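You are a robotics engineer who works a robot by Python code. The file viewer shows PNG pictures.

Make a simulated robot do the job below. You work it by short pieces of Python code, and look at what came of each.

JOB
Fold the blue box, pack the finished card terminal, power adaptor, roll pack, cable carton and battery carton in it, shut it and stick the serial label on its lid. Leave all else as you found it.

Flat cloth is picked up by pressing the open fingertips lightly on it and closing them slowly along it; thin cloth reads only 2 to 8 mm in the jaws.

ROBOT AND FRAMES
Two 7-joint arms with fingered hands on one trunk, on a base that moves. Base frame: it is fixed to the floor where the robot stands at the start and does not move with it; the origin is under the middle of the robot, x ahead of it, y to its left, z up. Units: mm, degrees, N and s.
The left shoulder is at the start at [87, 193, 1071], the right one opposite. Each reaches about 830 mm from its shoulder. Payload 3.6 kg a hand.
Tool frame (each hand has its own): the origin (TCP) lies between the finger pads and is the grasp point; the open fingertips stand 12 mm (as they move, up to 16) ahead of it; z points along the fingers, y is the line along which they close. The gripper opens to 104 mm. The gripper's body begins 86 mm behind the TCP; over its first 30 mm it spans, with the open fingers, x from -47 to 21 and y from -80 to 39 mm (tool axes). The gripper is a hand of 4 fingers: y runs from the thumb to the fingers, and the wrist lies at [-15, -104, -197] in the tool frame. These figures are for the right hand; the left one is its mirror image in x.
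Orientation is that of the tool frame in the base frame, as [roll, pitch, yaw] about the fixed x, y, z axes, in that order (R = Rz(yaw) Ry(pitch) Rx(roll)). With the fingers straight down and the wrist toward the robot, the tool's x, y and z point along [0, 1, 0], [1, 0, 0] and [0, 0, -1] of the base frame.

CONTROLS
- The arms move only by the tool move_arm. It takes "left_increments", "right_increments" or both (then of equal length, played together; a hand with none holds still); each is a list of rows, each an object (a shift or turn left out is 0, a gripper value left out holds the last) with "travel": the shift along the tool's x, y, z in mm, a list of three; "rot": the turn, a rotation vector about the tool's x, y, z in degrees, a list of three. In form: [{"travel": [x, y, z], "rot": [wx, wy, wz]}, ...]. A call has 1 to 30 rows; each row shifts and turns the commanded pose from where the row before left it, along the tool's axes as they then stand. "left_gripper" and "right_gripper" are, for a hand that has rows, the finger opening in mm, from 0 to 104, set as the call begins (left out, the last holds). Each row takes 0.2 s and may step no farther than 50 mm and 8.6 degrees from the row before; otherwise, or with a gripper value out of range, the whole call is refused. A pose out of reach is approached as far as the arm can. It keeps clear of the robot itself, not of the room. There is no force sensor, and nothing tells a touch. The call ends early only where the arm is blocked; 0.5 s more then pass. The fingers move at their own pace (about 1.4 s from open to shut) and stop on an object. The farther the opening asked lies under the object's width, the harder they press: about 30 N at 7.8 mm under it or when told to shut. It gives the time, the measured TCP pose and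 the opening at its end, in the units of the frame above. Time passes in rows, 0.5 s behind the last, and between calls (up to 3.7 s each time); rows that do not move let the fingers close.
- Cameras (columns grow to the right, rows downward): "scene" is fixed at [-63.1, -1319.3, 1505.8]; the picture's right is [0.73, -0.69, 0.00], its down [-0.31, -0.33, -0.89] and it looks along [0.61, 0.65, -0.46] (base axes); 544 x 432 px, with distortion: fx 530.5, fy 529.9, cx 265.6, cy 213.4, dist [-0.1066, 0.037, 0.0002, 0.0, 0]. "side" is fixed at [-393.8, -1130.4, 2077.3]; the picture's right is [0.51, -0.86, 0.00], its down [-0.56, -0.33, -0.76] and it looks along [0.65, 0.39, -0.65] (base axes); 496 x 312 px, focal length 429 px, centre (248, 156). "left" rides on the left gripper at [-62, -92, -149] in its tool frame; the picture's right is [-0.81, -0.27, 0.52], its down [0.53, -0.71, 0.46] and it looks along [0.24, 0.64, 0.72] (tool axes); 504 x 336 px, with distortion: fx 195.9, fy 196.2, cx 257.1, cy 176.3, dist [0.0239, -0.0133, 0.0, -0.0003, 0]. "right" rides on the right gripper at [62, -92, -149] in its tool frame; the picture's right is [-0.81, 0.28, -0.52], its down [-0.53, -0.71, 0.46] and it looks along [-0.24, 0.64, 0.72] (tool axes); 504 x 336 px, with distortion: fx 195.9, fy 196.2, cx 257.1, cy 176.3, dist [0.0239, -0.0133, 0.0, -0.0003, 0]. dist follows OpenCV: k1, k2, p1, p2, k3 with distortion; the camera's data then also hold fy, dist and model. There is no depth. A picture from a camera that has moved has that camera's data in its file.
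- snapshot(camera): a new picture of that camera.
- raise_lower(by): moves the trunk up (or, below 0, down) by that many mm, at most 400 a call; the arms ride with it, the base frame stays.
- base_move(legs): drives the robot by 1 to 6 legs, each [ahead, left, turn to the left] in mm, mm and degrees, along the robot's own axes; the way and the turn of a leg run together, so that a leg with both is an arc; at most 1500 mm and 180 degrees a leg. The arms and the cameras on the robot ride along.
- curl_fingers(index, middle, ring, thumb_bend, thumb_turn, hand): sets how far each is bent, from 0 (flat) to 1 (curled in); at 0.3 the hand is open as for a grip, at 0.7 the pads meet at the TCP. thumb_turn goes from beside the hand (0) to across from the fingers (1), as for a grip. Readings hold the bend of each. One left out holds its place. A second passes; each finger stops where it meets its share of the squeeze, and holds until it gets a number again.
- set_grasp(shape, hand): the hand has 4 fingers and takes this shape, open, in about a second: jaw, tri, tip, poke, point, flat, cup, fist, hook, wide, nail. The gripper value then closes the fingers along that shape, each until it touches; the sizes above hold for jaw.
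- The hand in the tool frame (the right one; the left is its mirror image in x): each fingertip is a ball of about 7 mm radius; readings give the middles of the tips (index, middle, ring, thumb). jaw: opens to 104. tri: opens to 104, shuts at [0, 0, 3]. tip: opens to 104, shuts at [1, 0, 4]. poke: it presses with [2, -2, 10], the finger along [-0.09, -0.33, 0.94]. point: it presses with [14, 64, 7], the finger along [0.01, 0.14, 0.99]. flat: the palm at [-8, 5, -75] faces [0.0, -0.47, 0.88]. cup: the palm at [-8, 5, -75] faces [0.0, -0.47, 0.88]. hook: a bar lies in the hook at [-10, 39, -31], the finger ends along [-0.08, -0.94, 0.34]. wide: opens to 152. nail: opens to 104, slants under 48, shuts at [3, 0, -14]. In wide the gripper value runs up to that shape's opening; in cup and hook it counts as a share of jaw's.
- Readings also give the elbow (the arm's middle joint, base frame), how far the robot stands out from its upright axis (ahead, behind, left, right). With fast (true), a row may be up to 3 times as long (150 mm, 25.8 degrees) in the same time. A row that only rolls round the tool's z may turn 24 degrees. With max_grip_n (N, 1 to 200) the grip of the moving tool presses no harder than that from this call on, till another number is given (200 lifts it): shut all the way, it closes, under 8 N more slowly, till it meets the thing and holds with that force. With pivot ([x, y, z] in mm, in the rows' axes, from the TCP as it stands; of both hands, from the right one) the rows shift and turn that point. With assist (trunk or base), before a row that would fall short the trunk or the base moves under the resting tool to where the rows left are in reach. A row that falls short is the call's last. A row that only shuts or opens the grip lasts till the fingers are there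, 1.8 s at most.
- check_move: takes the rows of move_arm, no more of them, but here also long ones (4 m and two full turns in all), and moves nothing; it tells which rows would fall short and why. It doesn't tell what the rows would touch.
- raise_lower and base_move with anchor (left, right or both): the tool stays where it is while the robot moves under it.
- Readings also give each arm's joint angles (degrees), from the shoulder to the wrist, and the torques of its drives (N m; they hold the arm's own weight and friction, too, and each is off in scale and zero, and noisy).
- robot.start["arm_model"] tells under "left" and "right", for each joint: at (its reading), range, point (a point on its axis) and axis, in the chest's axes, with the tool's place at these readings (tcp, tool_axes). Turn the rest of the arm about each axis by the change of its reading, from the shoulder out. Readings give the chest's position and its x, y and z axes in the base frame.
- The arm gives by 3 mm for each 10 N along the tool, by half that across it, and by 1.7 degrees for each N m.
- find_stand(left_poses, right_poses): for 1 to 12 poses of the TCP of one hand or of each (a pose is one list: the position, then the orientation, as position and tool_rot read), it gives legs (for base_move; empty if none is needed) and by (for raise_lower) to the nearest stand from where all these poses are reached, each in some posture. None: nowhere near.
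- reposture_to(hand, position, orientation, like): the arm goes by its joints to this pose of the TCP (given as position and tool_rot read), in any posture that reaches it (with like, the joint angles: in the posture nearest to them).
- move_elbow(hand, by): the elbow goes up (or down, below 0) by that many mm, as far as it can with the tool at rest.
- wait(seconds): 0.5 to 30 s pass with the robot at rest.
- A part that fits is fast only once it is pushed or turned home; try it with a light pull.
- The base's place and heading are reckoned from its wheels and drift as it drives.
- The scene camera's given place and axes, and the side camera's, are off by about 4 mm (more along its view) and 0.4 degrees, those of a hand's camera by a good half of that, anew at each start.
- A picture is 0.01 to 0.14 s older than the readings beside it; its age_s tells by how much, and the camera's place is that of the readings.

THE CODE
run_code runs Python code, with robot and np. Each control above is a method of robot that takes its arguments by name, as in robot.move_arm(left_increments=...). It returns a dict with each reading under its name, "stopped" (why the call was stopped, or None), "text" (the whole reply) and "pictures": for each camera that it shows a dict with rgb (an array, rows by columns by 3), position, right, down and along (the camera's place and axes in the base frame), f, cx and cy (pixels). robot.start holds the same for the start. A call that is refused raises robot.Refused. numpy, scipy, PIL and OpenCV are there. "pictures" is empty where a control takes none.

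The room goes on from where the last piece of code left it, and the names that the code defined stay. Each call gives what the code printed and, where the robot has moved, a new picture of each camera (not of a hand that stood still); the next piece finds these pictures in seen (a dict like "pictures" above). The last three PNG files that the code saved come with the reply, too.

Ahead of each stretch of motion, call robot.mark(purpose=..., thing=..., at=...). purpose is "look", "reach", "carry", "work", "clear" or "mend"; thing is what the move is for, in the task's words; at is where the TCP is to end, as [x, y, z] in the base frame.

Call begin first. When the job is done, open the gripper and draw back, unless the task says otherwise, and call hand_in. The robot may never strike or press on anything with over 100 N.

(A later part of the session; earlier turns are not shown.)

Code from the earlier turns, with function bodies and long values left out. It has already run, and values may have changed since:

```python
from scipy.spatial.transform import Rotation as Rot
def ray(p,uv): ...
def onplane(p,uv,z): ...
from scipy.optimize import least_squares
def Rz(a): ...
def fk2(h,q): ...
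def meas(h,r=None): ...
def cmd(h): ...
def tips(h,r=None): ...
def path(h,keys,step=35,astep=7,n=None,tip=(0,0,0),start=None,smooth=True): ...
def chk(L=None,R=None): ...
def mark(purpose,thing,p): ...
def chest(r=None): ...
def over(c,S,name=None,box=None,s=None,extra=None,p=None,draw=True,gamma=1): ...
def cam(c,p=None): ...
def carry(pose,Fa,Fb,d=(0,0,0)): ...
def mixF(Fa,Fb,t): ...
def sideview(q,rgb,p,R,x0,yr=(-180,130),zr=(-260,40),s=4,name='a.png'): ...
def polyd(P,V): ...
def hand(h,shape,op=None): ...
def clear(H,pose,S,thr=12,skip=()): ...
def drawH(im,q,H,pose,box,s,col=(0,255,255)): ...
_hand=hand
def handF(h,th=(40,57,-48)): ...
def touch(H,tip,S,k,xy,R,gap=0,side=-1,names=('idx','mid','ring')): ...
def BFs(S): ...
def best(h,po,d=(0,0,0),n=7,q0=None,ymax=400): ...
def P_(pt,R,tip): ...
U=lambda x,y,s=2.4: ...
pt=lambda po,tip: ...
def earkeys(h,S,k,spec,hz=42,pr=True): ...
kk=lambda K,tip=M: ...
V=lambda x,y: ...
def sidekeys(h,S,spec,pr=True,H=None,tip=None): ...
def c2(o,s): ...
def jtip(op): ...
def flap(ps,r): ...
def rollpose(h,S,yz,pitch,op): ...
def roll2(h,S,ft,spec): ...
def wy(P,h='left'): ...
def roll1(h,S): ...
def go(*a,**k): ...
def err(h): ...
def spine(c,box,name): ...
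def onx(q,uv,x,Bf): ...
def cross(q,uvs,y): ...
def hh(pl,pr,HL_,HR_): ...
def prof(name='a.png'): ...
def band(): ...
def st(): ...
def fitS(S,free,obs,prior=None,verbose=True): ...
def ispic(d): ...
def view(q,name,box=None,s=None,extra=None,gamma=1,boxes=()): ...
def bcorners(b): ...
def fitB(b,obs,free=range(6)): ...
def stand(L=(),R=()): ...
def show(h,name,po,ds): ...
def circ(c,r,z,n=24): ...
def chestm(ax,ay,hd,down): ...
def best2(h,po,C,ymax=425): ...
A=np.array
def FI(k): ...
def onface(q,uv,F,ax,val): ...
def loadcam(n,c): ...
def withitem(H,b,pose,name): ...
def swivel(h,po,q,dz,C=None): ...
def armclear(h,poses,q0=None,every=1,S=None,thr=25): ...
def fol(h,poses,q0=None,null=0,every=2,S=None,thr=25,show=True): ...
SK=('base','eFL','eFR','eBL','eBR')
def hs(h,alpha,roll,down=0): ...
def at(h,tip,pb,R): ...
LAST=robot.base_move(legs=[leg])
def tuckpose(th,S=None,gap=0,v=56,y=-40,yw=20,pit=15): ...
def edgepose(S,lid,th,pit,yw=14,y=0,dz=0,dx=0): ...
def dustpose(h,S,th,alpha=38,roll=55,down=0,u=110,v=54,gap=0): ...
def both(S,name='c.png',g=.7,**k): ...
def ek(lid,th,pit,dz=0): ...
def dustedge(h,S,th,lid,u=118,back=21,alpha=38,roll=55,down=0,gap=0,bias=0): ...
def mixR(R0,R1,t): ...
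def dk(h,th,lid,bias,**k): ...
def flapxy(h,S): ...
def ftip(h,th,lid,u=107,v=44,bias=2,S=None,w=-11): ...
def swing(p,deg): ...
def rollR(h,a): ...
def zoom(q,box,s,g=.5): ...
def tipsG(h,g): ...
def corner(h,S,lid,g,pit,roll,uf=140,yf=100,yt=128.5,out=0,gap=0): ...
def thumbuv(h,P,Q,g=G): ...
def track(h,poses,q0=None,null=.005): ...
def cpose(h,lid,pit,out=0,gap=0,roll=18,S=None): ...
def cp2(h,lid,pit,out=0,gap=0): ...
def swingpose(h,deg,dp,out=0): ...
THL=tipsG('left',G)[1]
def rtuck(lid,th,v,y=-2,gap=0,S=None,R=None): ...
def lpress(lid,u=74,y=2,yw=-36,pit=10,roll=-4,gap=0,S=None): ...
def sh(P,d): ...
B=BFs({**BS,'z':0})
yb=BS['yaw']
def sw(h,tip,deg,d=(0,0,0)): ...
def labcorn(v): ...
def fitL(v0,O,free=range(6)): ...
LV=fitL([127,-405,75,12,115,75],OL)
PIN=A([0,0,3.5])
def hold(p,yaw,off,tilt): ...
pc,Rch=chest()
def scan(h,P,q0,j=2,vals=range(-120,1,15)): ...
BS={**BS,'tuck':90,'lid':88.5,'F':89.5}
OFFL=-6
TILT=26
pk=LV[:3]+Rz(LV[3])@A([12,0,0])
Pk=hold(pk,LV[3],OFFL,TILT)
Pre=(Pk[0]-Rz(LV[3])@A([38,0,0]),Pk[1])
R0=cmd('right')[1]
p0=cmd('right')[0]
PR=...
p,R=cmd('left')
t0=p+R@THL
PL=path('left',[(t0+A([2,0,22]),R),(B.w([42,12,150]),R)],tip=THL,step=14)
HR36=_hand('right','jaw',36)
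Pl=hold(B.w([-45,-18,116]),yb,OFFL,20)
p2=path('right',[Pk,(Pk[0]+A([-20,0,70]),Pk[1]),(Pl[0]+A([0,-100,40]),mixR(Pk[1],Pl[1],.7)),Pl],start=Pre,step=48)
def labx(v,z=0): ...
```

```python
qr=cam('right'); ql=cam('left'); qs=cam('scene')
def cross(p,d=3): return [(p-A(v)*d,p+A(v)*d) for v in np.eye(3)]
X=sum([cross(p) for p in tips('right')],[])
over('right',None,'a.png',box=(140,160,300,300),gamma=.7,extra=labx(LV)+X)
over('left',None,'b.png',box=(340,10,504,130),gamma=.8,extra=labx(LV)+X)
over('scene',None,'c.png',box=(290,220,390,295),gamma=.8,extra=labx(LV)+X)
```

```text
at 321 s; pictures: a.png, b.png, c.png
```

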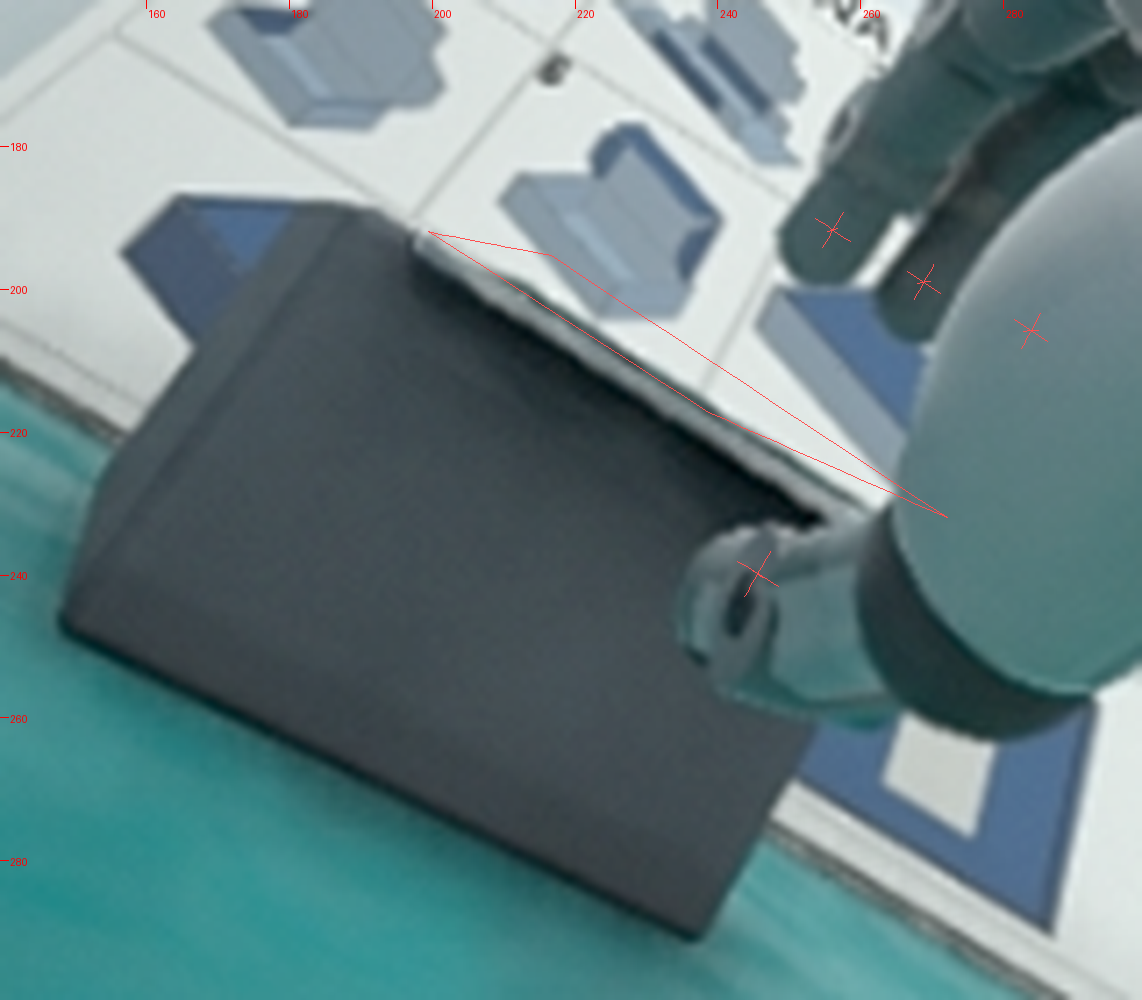

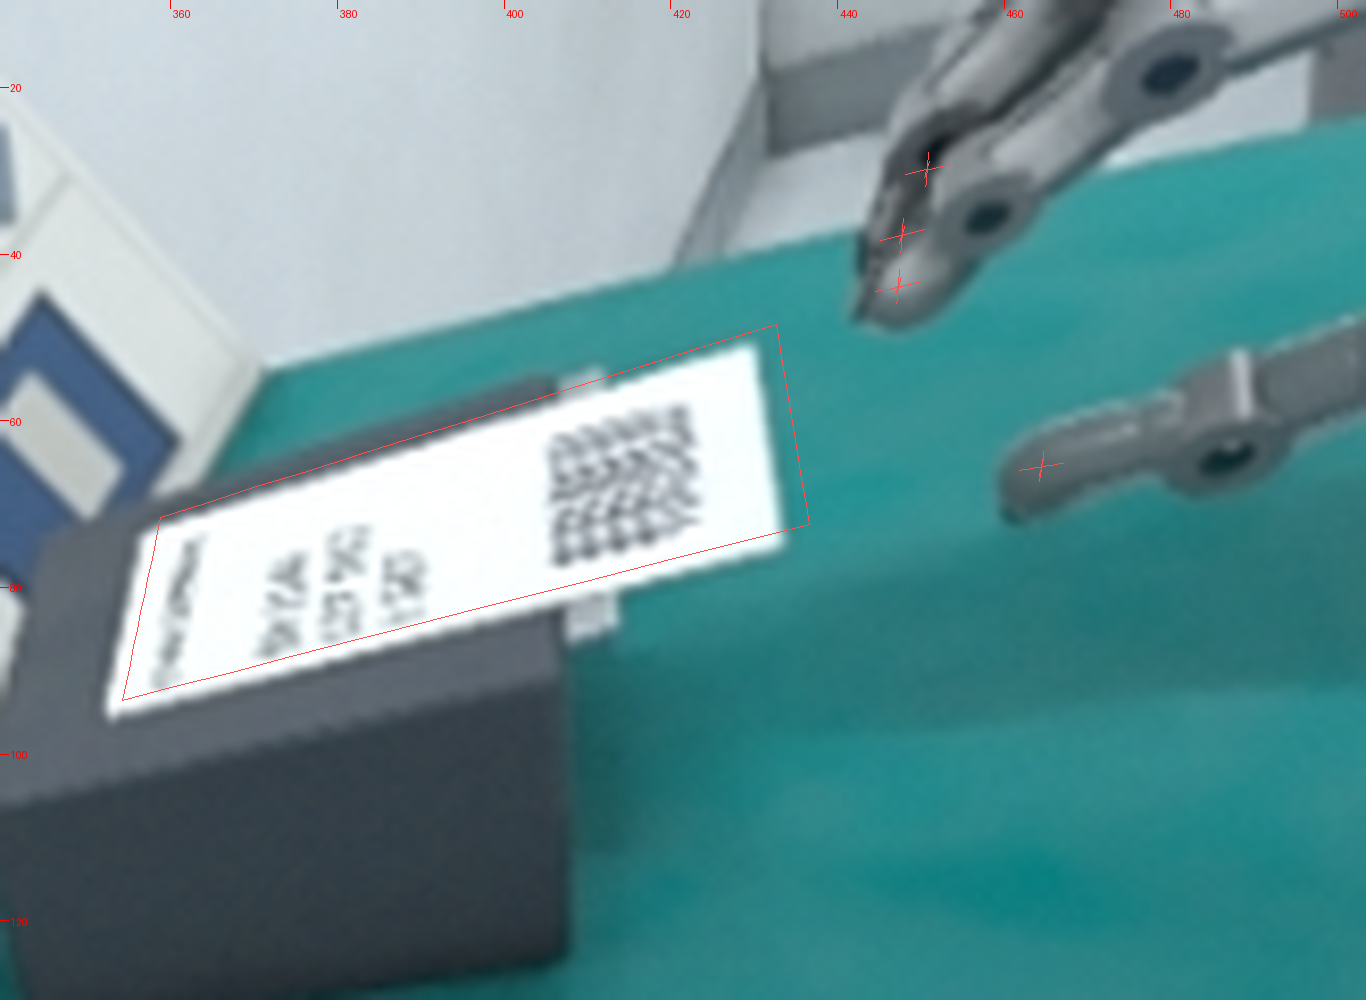

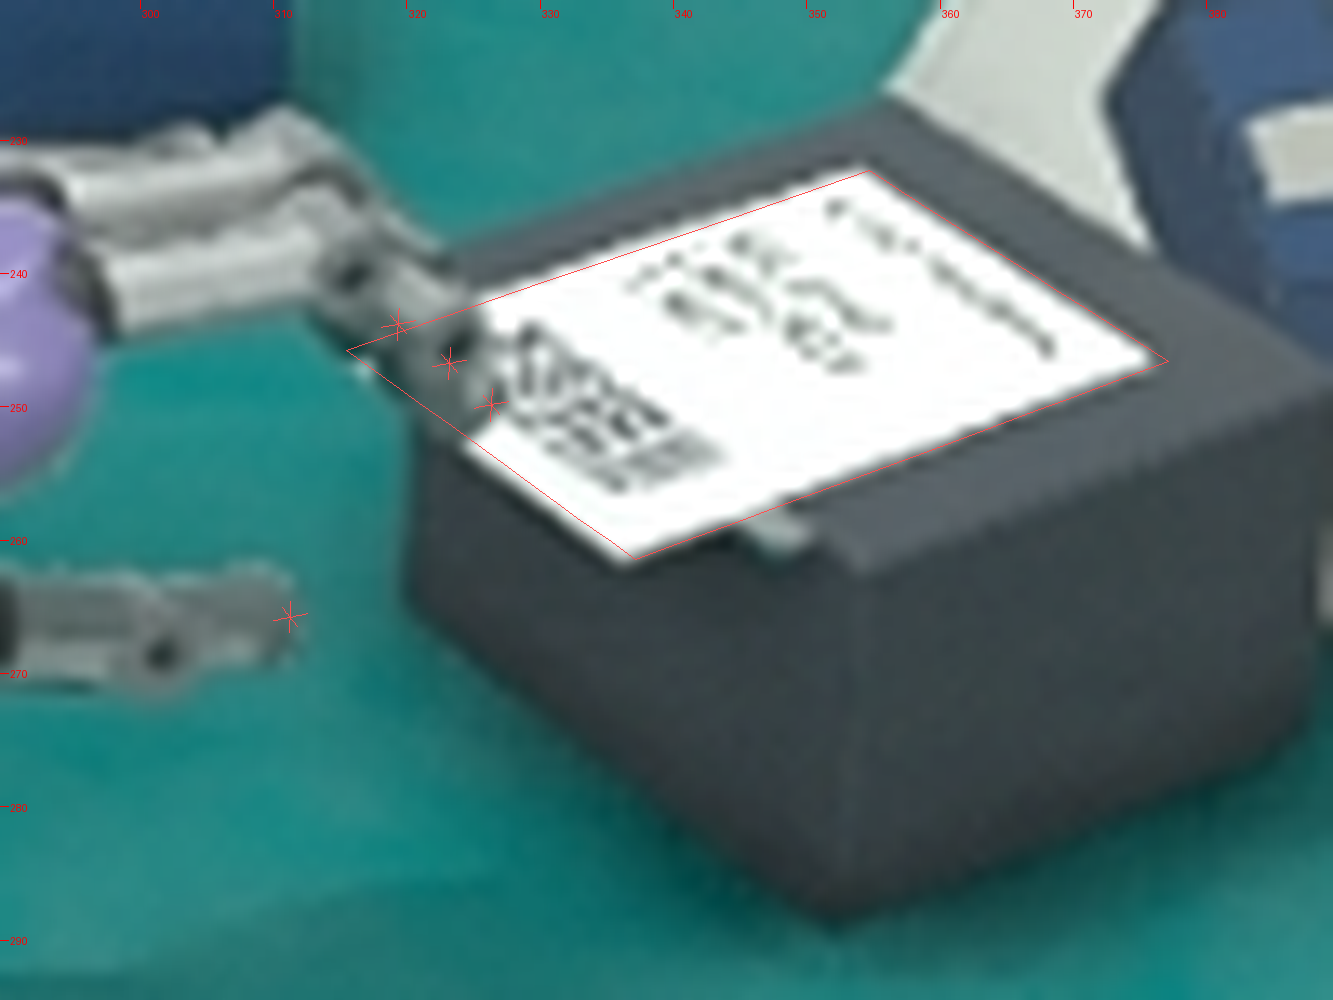

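```python
a_=c2((340,10),8.333); r_=c2((140,160),7.143); s3=c2((290,220),13.333)
dsc=A([2.3,0.0])
O2=[(ql,0,a_(786,545)),(ql,1,a_(754,345)),(ql,2,a_(143,531)),(ql,3,a_(107,718)),(qs,1,A(s3(623,565))+dsc),(qs,2,A(s3(1150,358))+dsc),(qs,3,A(s3(860,166))+dsc)]
LV2=fitL([*LV[:4],114.4,76.6],O2,free=range(4))
n=Rz(LV2[3])@A([1,0,0.])
for uv in(r_(430,252),r_(650,382),r_(850,500)):
    d=ray(qr,uv)[0]; t=(LV2[:3]@n+25-qr['position']@n)/(d@n); print(np.round((qr['position']+t*d-LV2[:3])@Rz(LV2[3]),1))
for uv in(r_(62,626),r_(697,940)): print('foot',np.round((onplane(qr,uv,-2).reshape(3)-LV2[:3])@Rz(LV2[3]),1))
print(np.round(qr['position']))
over('right',None,'a.png',box=(185,175,285,245),gamma=3,extra=None)
```

```text
[ 131.9 -400.8   72.2   12.5  114.4   76.6] [-0.4, -0.2, -0.3, -0.2, 0.2, 0.2, -0.1, -0.3, -0.3, -0.3, -0.0, 0.4, -0.8, 0.5]
[25.  47.6 -5.3]
[25.   5.5 -3.8]
[ 25.  -37.7  -2.2]
foot [ 23.8  59.8 -74.2]
foot [ 22.5 -51.4 -74.2]
[ -82. -365.   57.]
at 321 s; pictures: a.png
```

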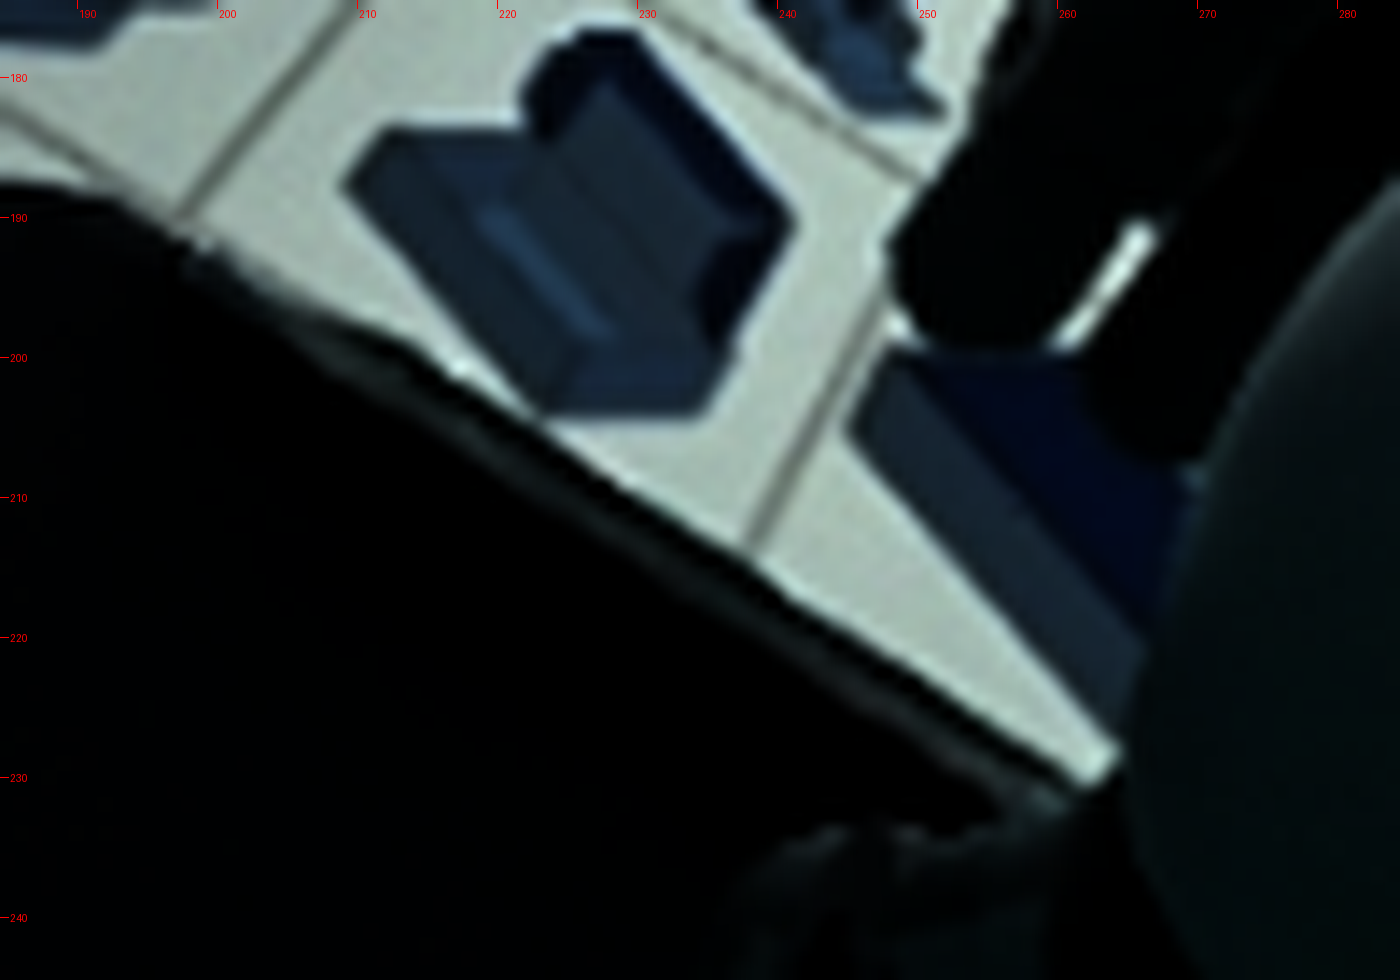

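```python
z_=c2((185,175),14)
LV3=fitL(LV2,O2+[(qr,0,z_(412,342))]*2,free=range(4))
n=Rz(LV3[3])@A([1,0,0.])
for uv in(z_(560,440),z_(750,562),z_(1080,785)):
    d=ray(qr,uv)[0]; t=(LV3[:3]@n-qr['position']@n)/(d@n); print(np.round((qr['position']+t*d-LV3[:3])@Rz(LV3[3]),1))
pk=LV3[:3]+Rz(LV3[3])@A([12,3,-0.5]); Pk=hold(pk,LV3[3],OFFL,TILT); Pk=(Pk[0]-err('right')*A([0,.8,.8]),Pk[1])
PR=path('right',[Pk],n=3); print(np.round(Pk[0],1))
fol('right',PR,null=.005)
mark('reach','serial label',PR[-1][0])
r=go(R=PR)
print(np.round([(p-LV3[:3])@Rz(LV3[3]) for p in tips('right')],1),np.round((meas('right')[0]+meas('right')[1]@PIN-LV3[:3])@Rz(LV3[3]),1))
X=sum([cross(p) for p in tips('right')],[])+cross(meas('right')[0]+meas('right')[1]@PIN)
over('right',None,'a.png',box=(140,150,300,290),gamma=.8,extra=labx(LV3)+X)
over('left',None,'b.png',box=(340,10,504,130),gamma=.8,extra=labx(LV3)+X)
```

```text
[ 132.1 -401.9   70.8   12.7  114.4   76.6] [-0.4, 0.2, -0.4, 0.4, 0.3, 0.6, 0.2, 0.0, 0.1, 0.5, 0.2, 1.0, -0.7, 1.2, 0.4, -0.8, 0.4, -0.8]
[-0.  24.8 -1. ]
[ 0.   6.8 -0.9]
[ -0.  -27.5  -1.4]
[ 140.  -399.6   70.1]
    0 [ 113. -405.   74.] [13, 47, -39, 73, -113, -50, 162] [-317. -511.  254.] ['arm-table 21'] 
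    2 [ 140. -400.   70.] [19, 44, -42, 67, -115, -49, 165] [-295. -496.  249.] ['arm-table 17'] 
  max |elbow y| 511 end [19, 44, -42, 67, -115, -49, 165] [-295. -496.  249.]
t 322.4 stopped: None
  left T [197.1 -35.7 160.8] err [ 0.5 -1.8 -0.5] 0.3 q [68, 12, -50, 53, 69, -52, -26] elb [-165.  156.  336.] open 52.7
     tips [[218.8, -61.3, 162.4], [230.8, -49.8, 162.2], [240.6, -36.8, 164.3], [171.5, -14.7, 152.4]]
  right T [ 138.8 -397.3   73.2] err [-1.3  2.3  3.1] 0.5 q [18, 44, -40, 68, -114, -48, 164] elb [-299. -497.  247.] open 34.7
     tips [[152.9, -389.2, 93.4], [154.4, -405.1, 94.7], [153.3, -422.6, 97.2], [131.1, -399.6, 48.2]]
[[ 23.1   7.8  22.6]
 [ 21.1  -8.1  23.9]
 [ 16.1 -24.9  26.4]
 [ -0.4   2.4 -22.6]] [10.6  2.6  0.8]
at 322 s; pictures: scene, right, side, a.png, b.png
```

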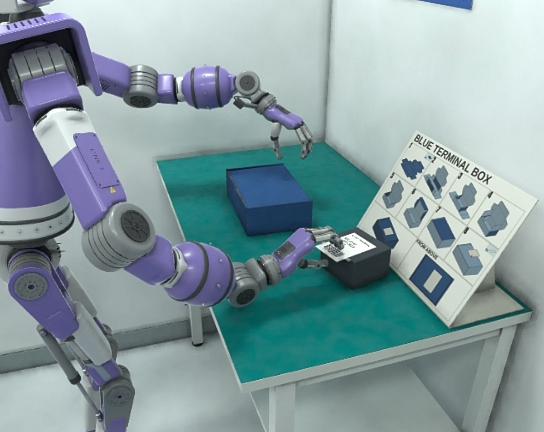

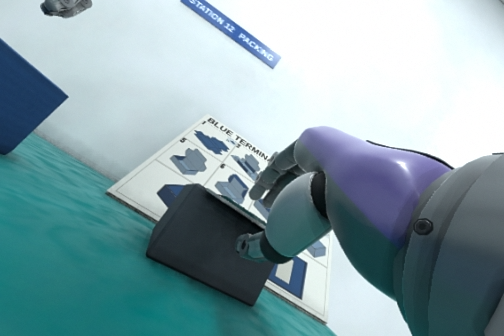

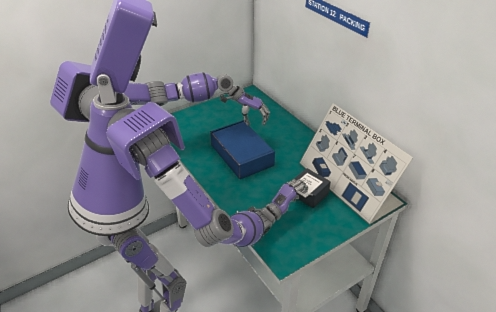

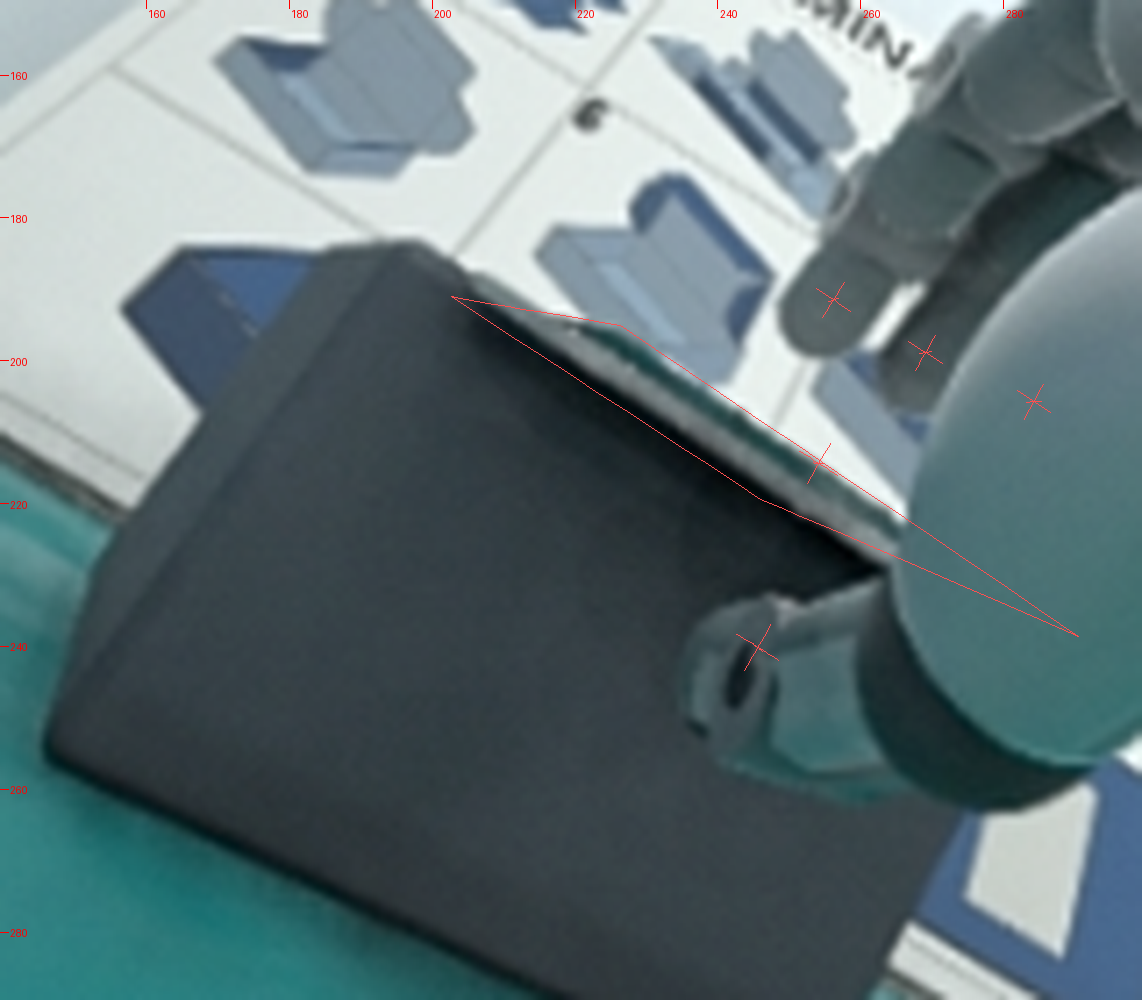

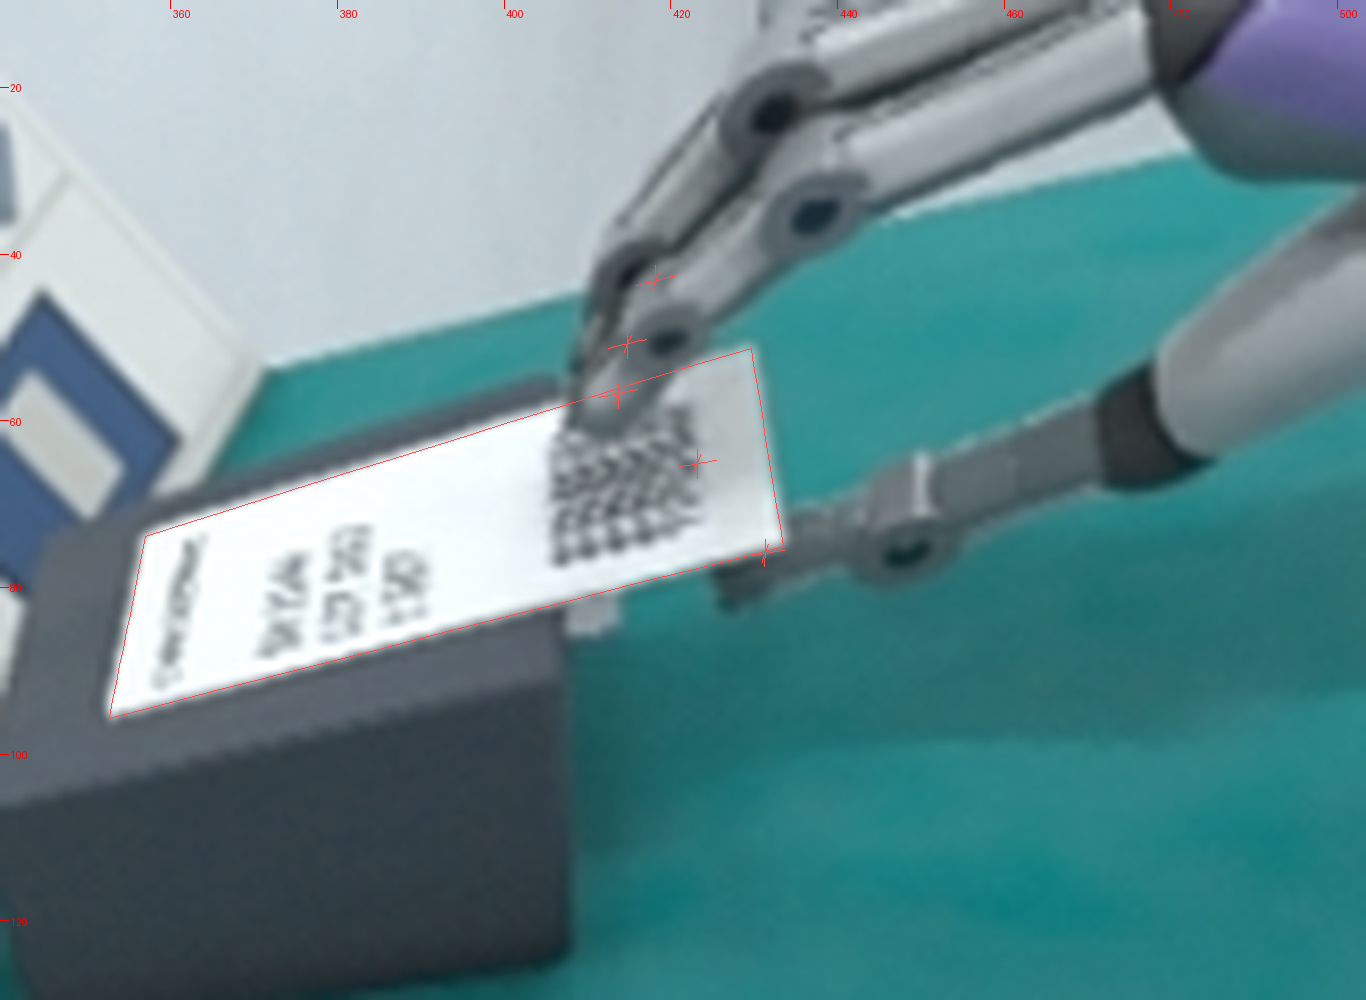

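```python
NL=Rz(LV3[3])@A([1,0,0.]); p,R=cmd('right'); P1=(p+NL*2+A([0,0,-1.]),R)
mark('reach','serial label',P1[0])
r=go(R=[P1,P1,P1,P1,P1],rg=0,max_grip_n=12)
print(LAST['right_fingertips'])
print(np.round([(p-LV3[:3])@Rz(LV3[3]) for p in tips('right')],1))
over('right',None,'a.png',box=(140,150,300,290),gamma=.8)
over('left',None,'b.png',box=(340,10,504,130),gamma=.8,extra=labx(LV3))
over('scene',None,'c.png',box=(290,220,390,295),gamma=.8)
```

```text
t 323.8 stopped: None
  left T [197.2 -35.5 160.8] err [ 0.6 -1.7 -0.5] 0.3 q [68, 12, -50, 53, 69, -52, -26] elb [-166.  157.  333.] open 52.7
     tips [[218.8, -61.2, 162.4], [230.9, -49.7, 162.2], [240.6, -36.7, 164.3], [171.6, -14.6, 152.4]]
  right T [ 140.6 -397.    72.3] err [-1.4  2.2  3.2] 0.4 q [18, 44, -41, 68, -114, -48, 164] elb [-296. -494.  249.] open 6.2
     tips [[147.9, -389.4, 79.8], [149.6, -407.3, 78.3], [145.6, -424.6, 78.1], [138.8, -397.3, 60.9]]
[[6.3, 10.6, 4.0], [-11.6, 8.3, 4.5], [-28.3, 4.9, -0.6], [0.4, -11.0, 3.3]]
[[ 18.2   8.7   9. ]
 [ 15.8  -9.1   7.5]
 [  8.1 -25.2   7.3]
 [  7.5   3.   -9.9]]
at 324 s; pictures: scene, right, side, a.png, b.png, c.png
```

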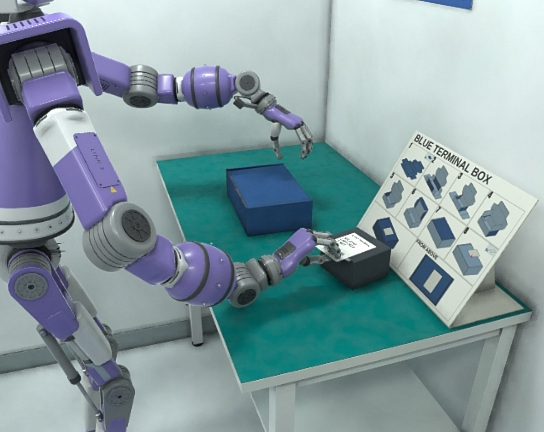

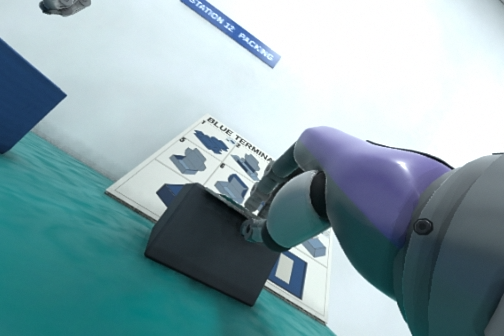

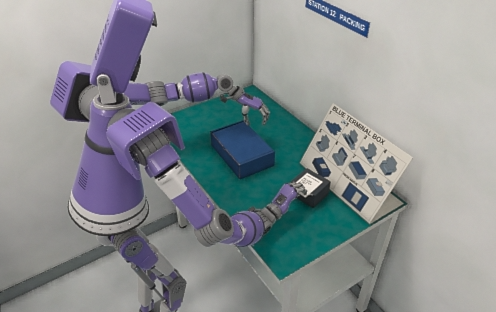

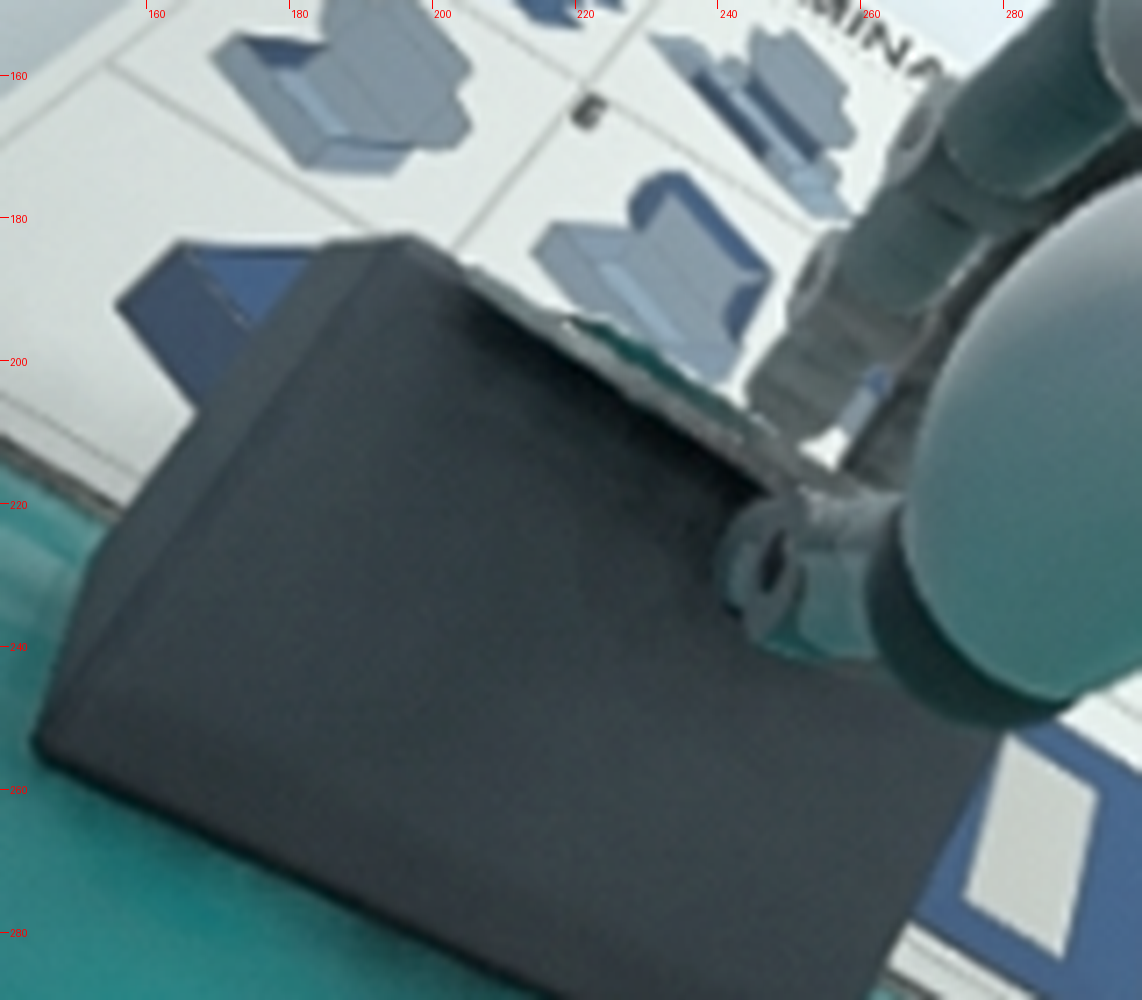

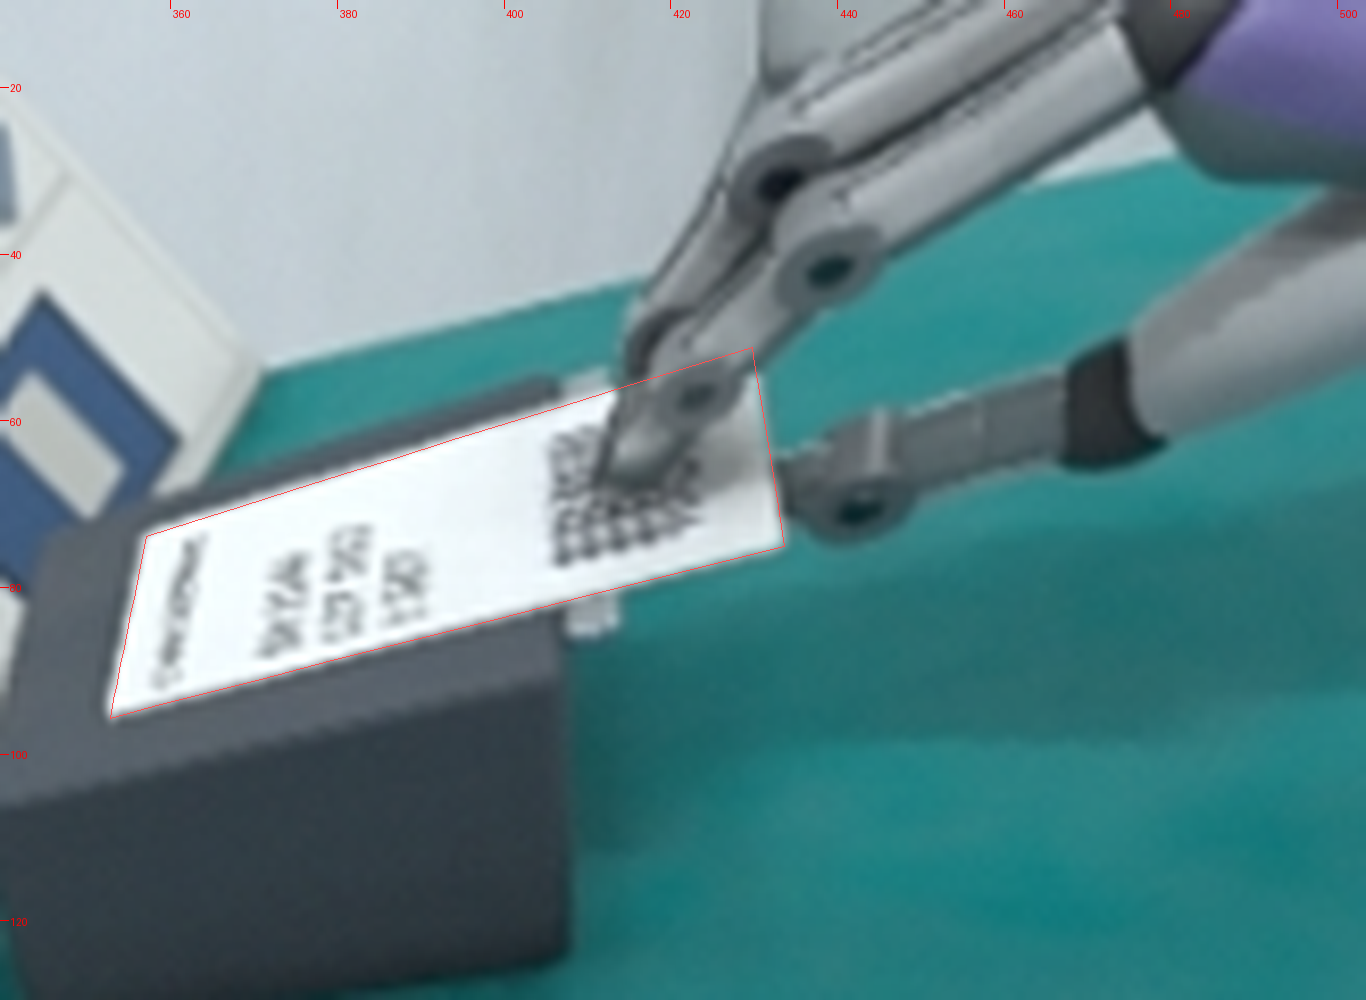

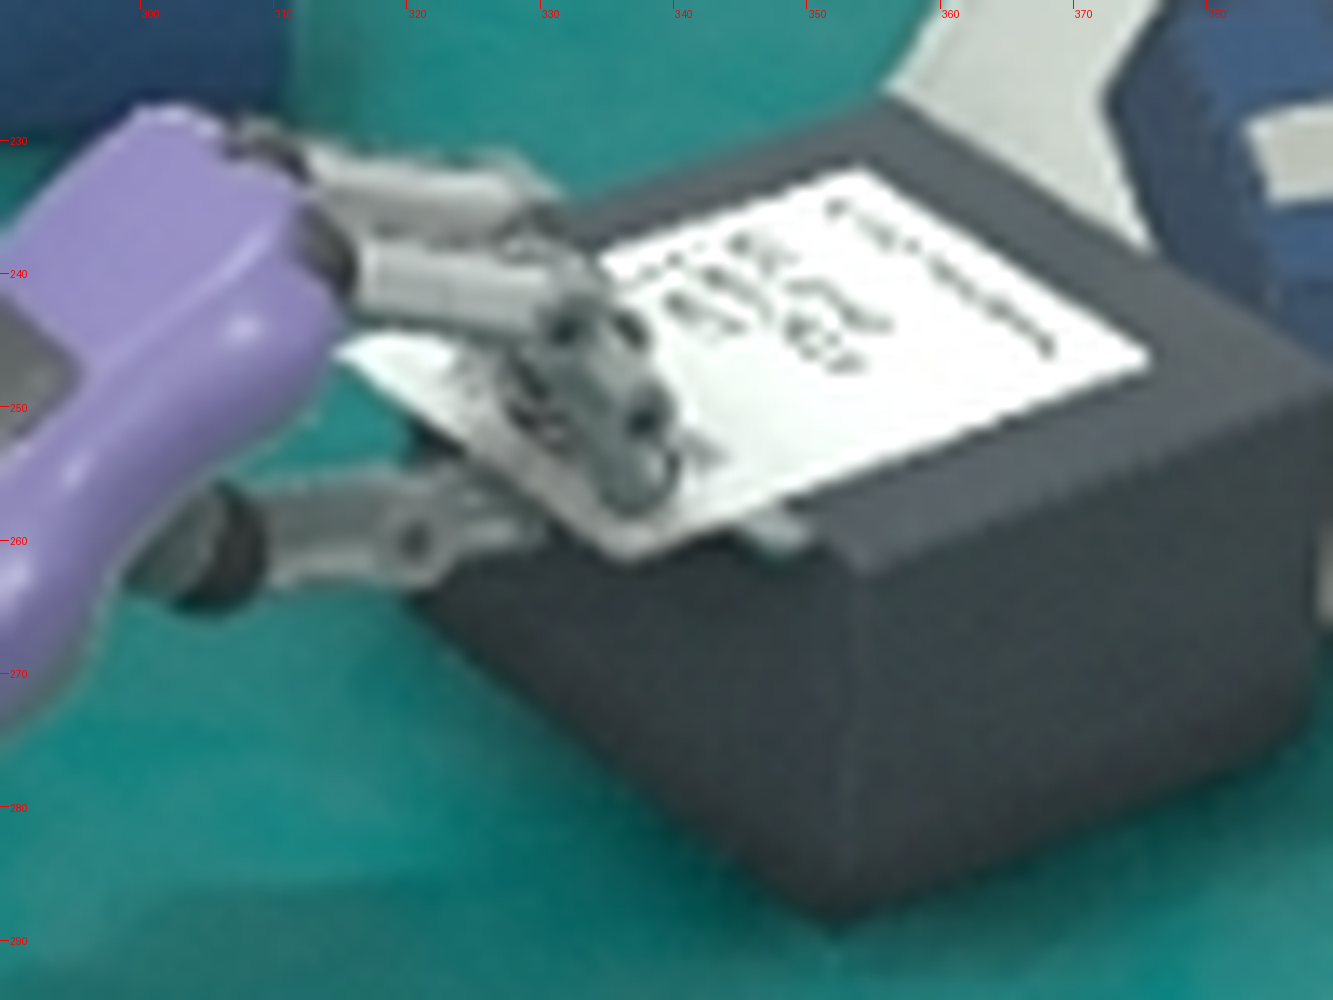

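```python
p,R=cmd('right'); PR=[(p+A([0,0,z])-NL*x,R) for z,x in((3,0),(8,1),(15,2),(24,4),(32,6))]
mark('work','serial label',PR[-1][0])
r=go(R=PR)
print(LAST['right_fingertips'])
over('right',None,'a.png',box=(140,150,300,290),gamma=.8)
over('left',None,'b.png',box=(340,0,504,130),gamma=.8,extra=labx(LV3))
over('scene',None,'c.png',box=(290,210,400,295),gamma=.8)
```

```text
t 325.2 stopped: None
  left T [197.2 -35.6 160.7] err [ 0.6 -1.8 -0.6] 0.3 q [68, 12, -50, 53, 69, -52, -26] elb [-167.  157.  332.] open 52.7
     tips [[218.8, -61.3, 162.3], [230.9, -49.8, 162.1], [240.7, -36.7, 164.2], [171.6, -14.7, 152.3]]
  right T [ 136.4 -397.6  102.8] err [0.3 2.8 1.7] 0.4 q [15, 48, -37, 77, -110, -45, 159] elb [-312. -517.  261.] open 0.0
     tips [[141.5, -391.7, 106.4], [142.5, -408.1, 107.3], [142.6, -424.1, 107.8], [134.9, -397.8, 96.9]]
[[5.0, 6.0, 3.6], [-11.4, 5.7, 2.4], [-27.3, 4.7, 0.7], [0.3, -5.9, 1.2]]
at 325 s; pictures: scene, right, side, a.png, b.png, c.png
```

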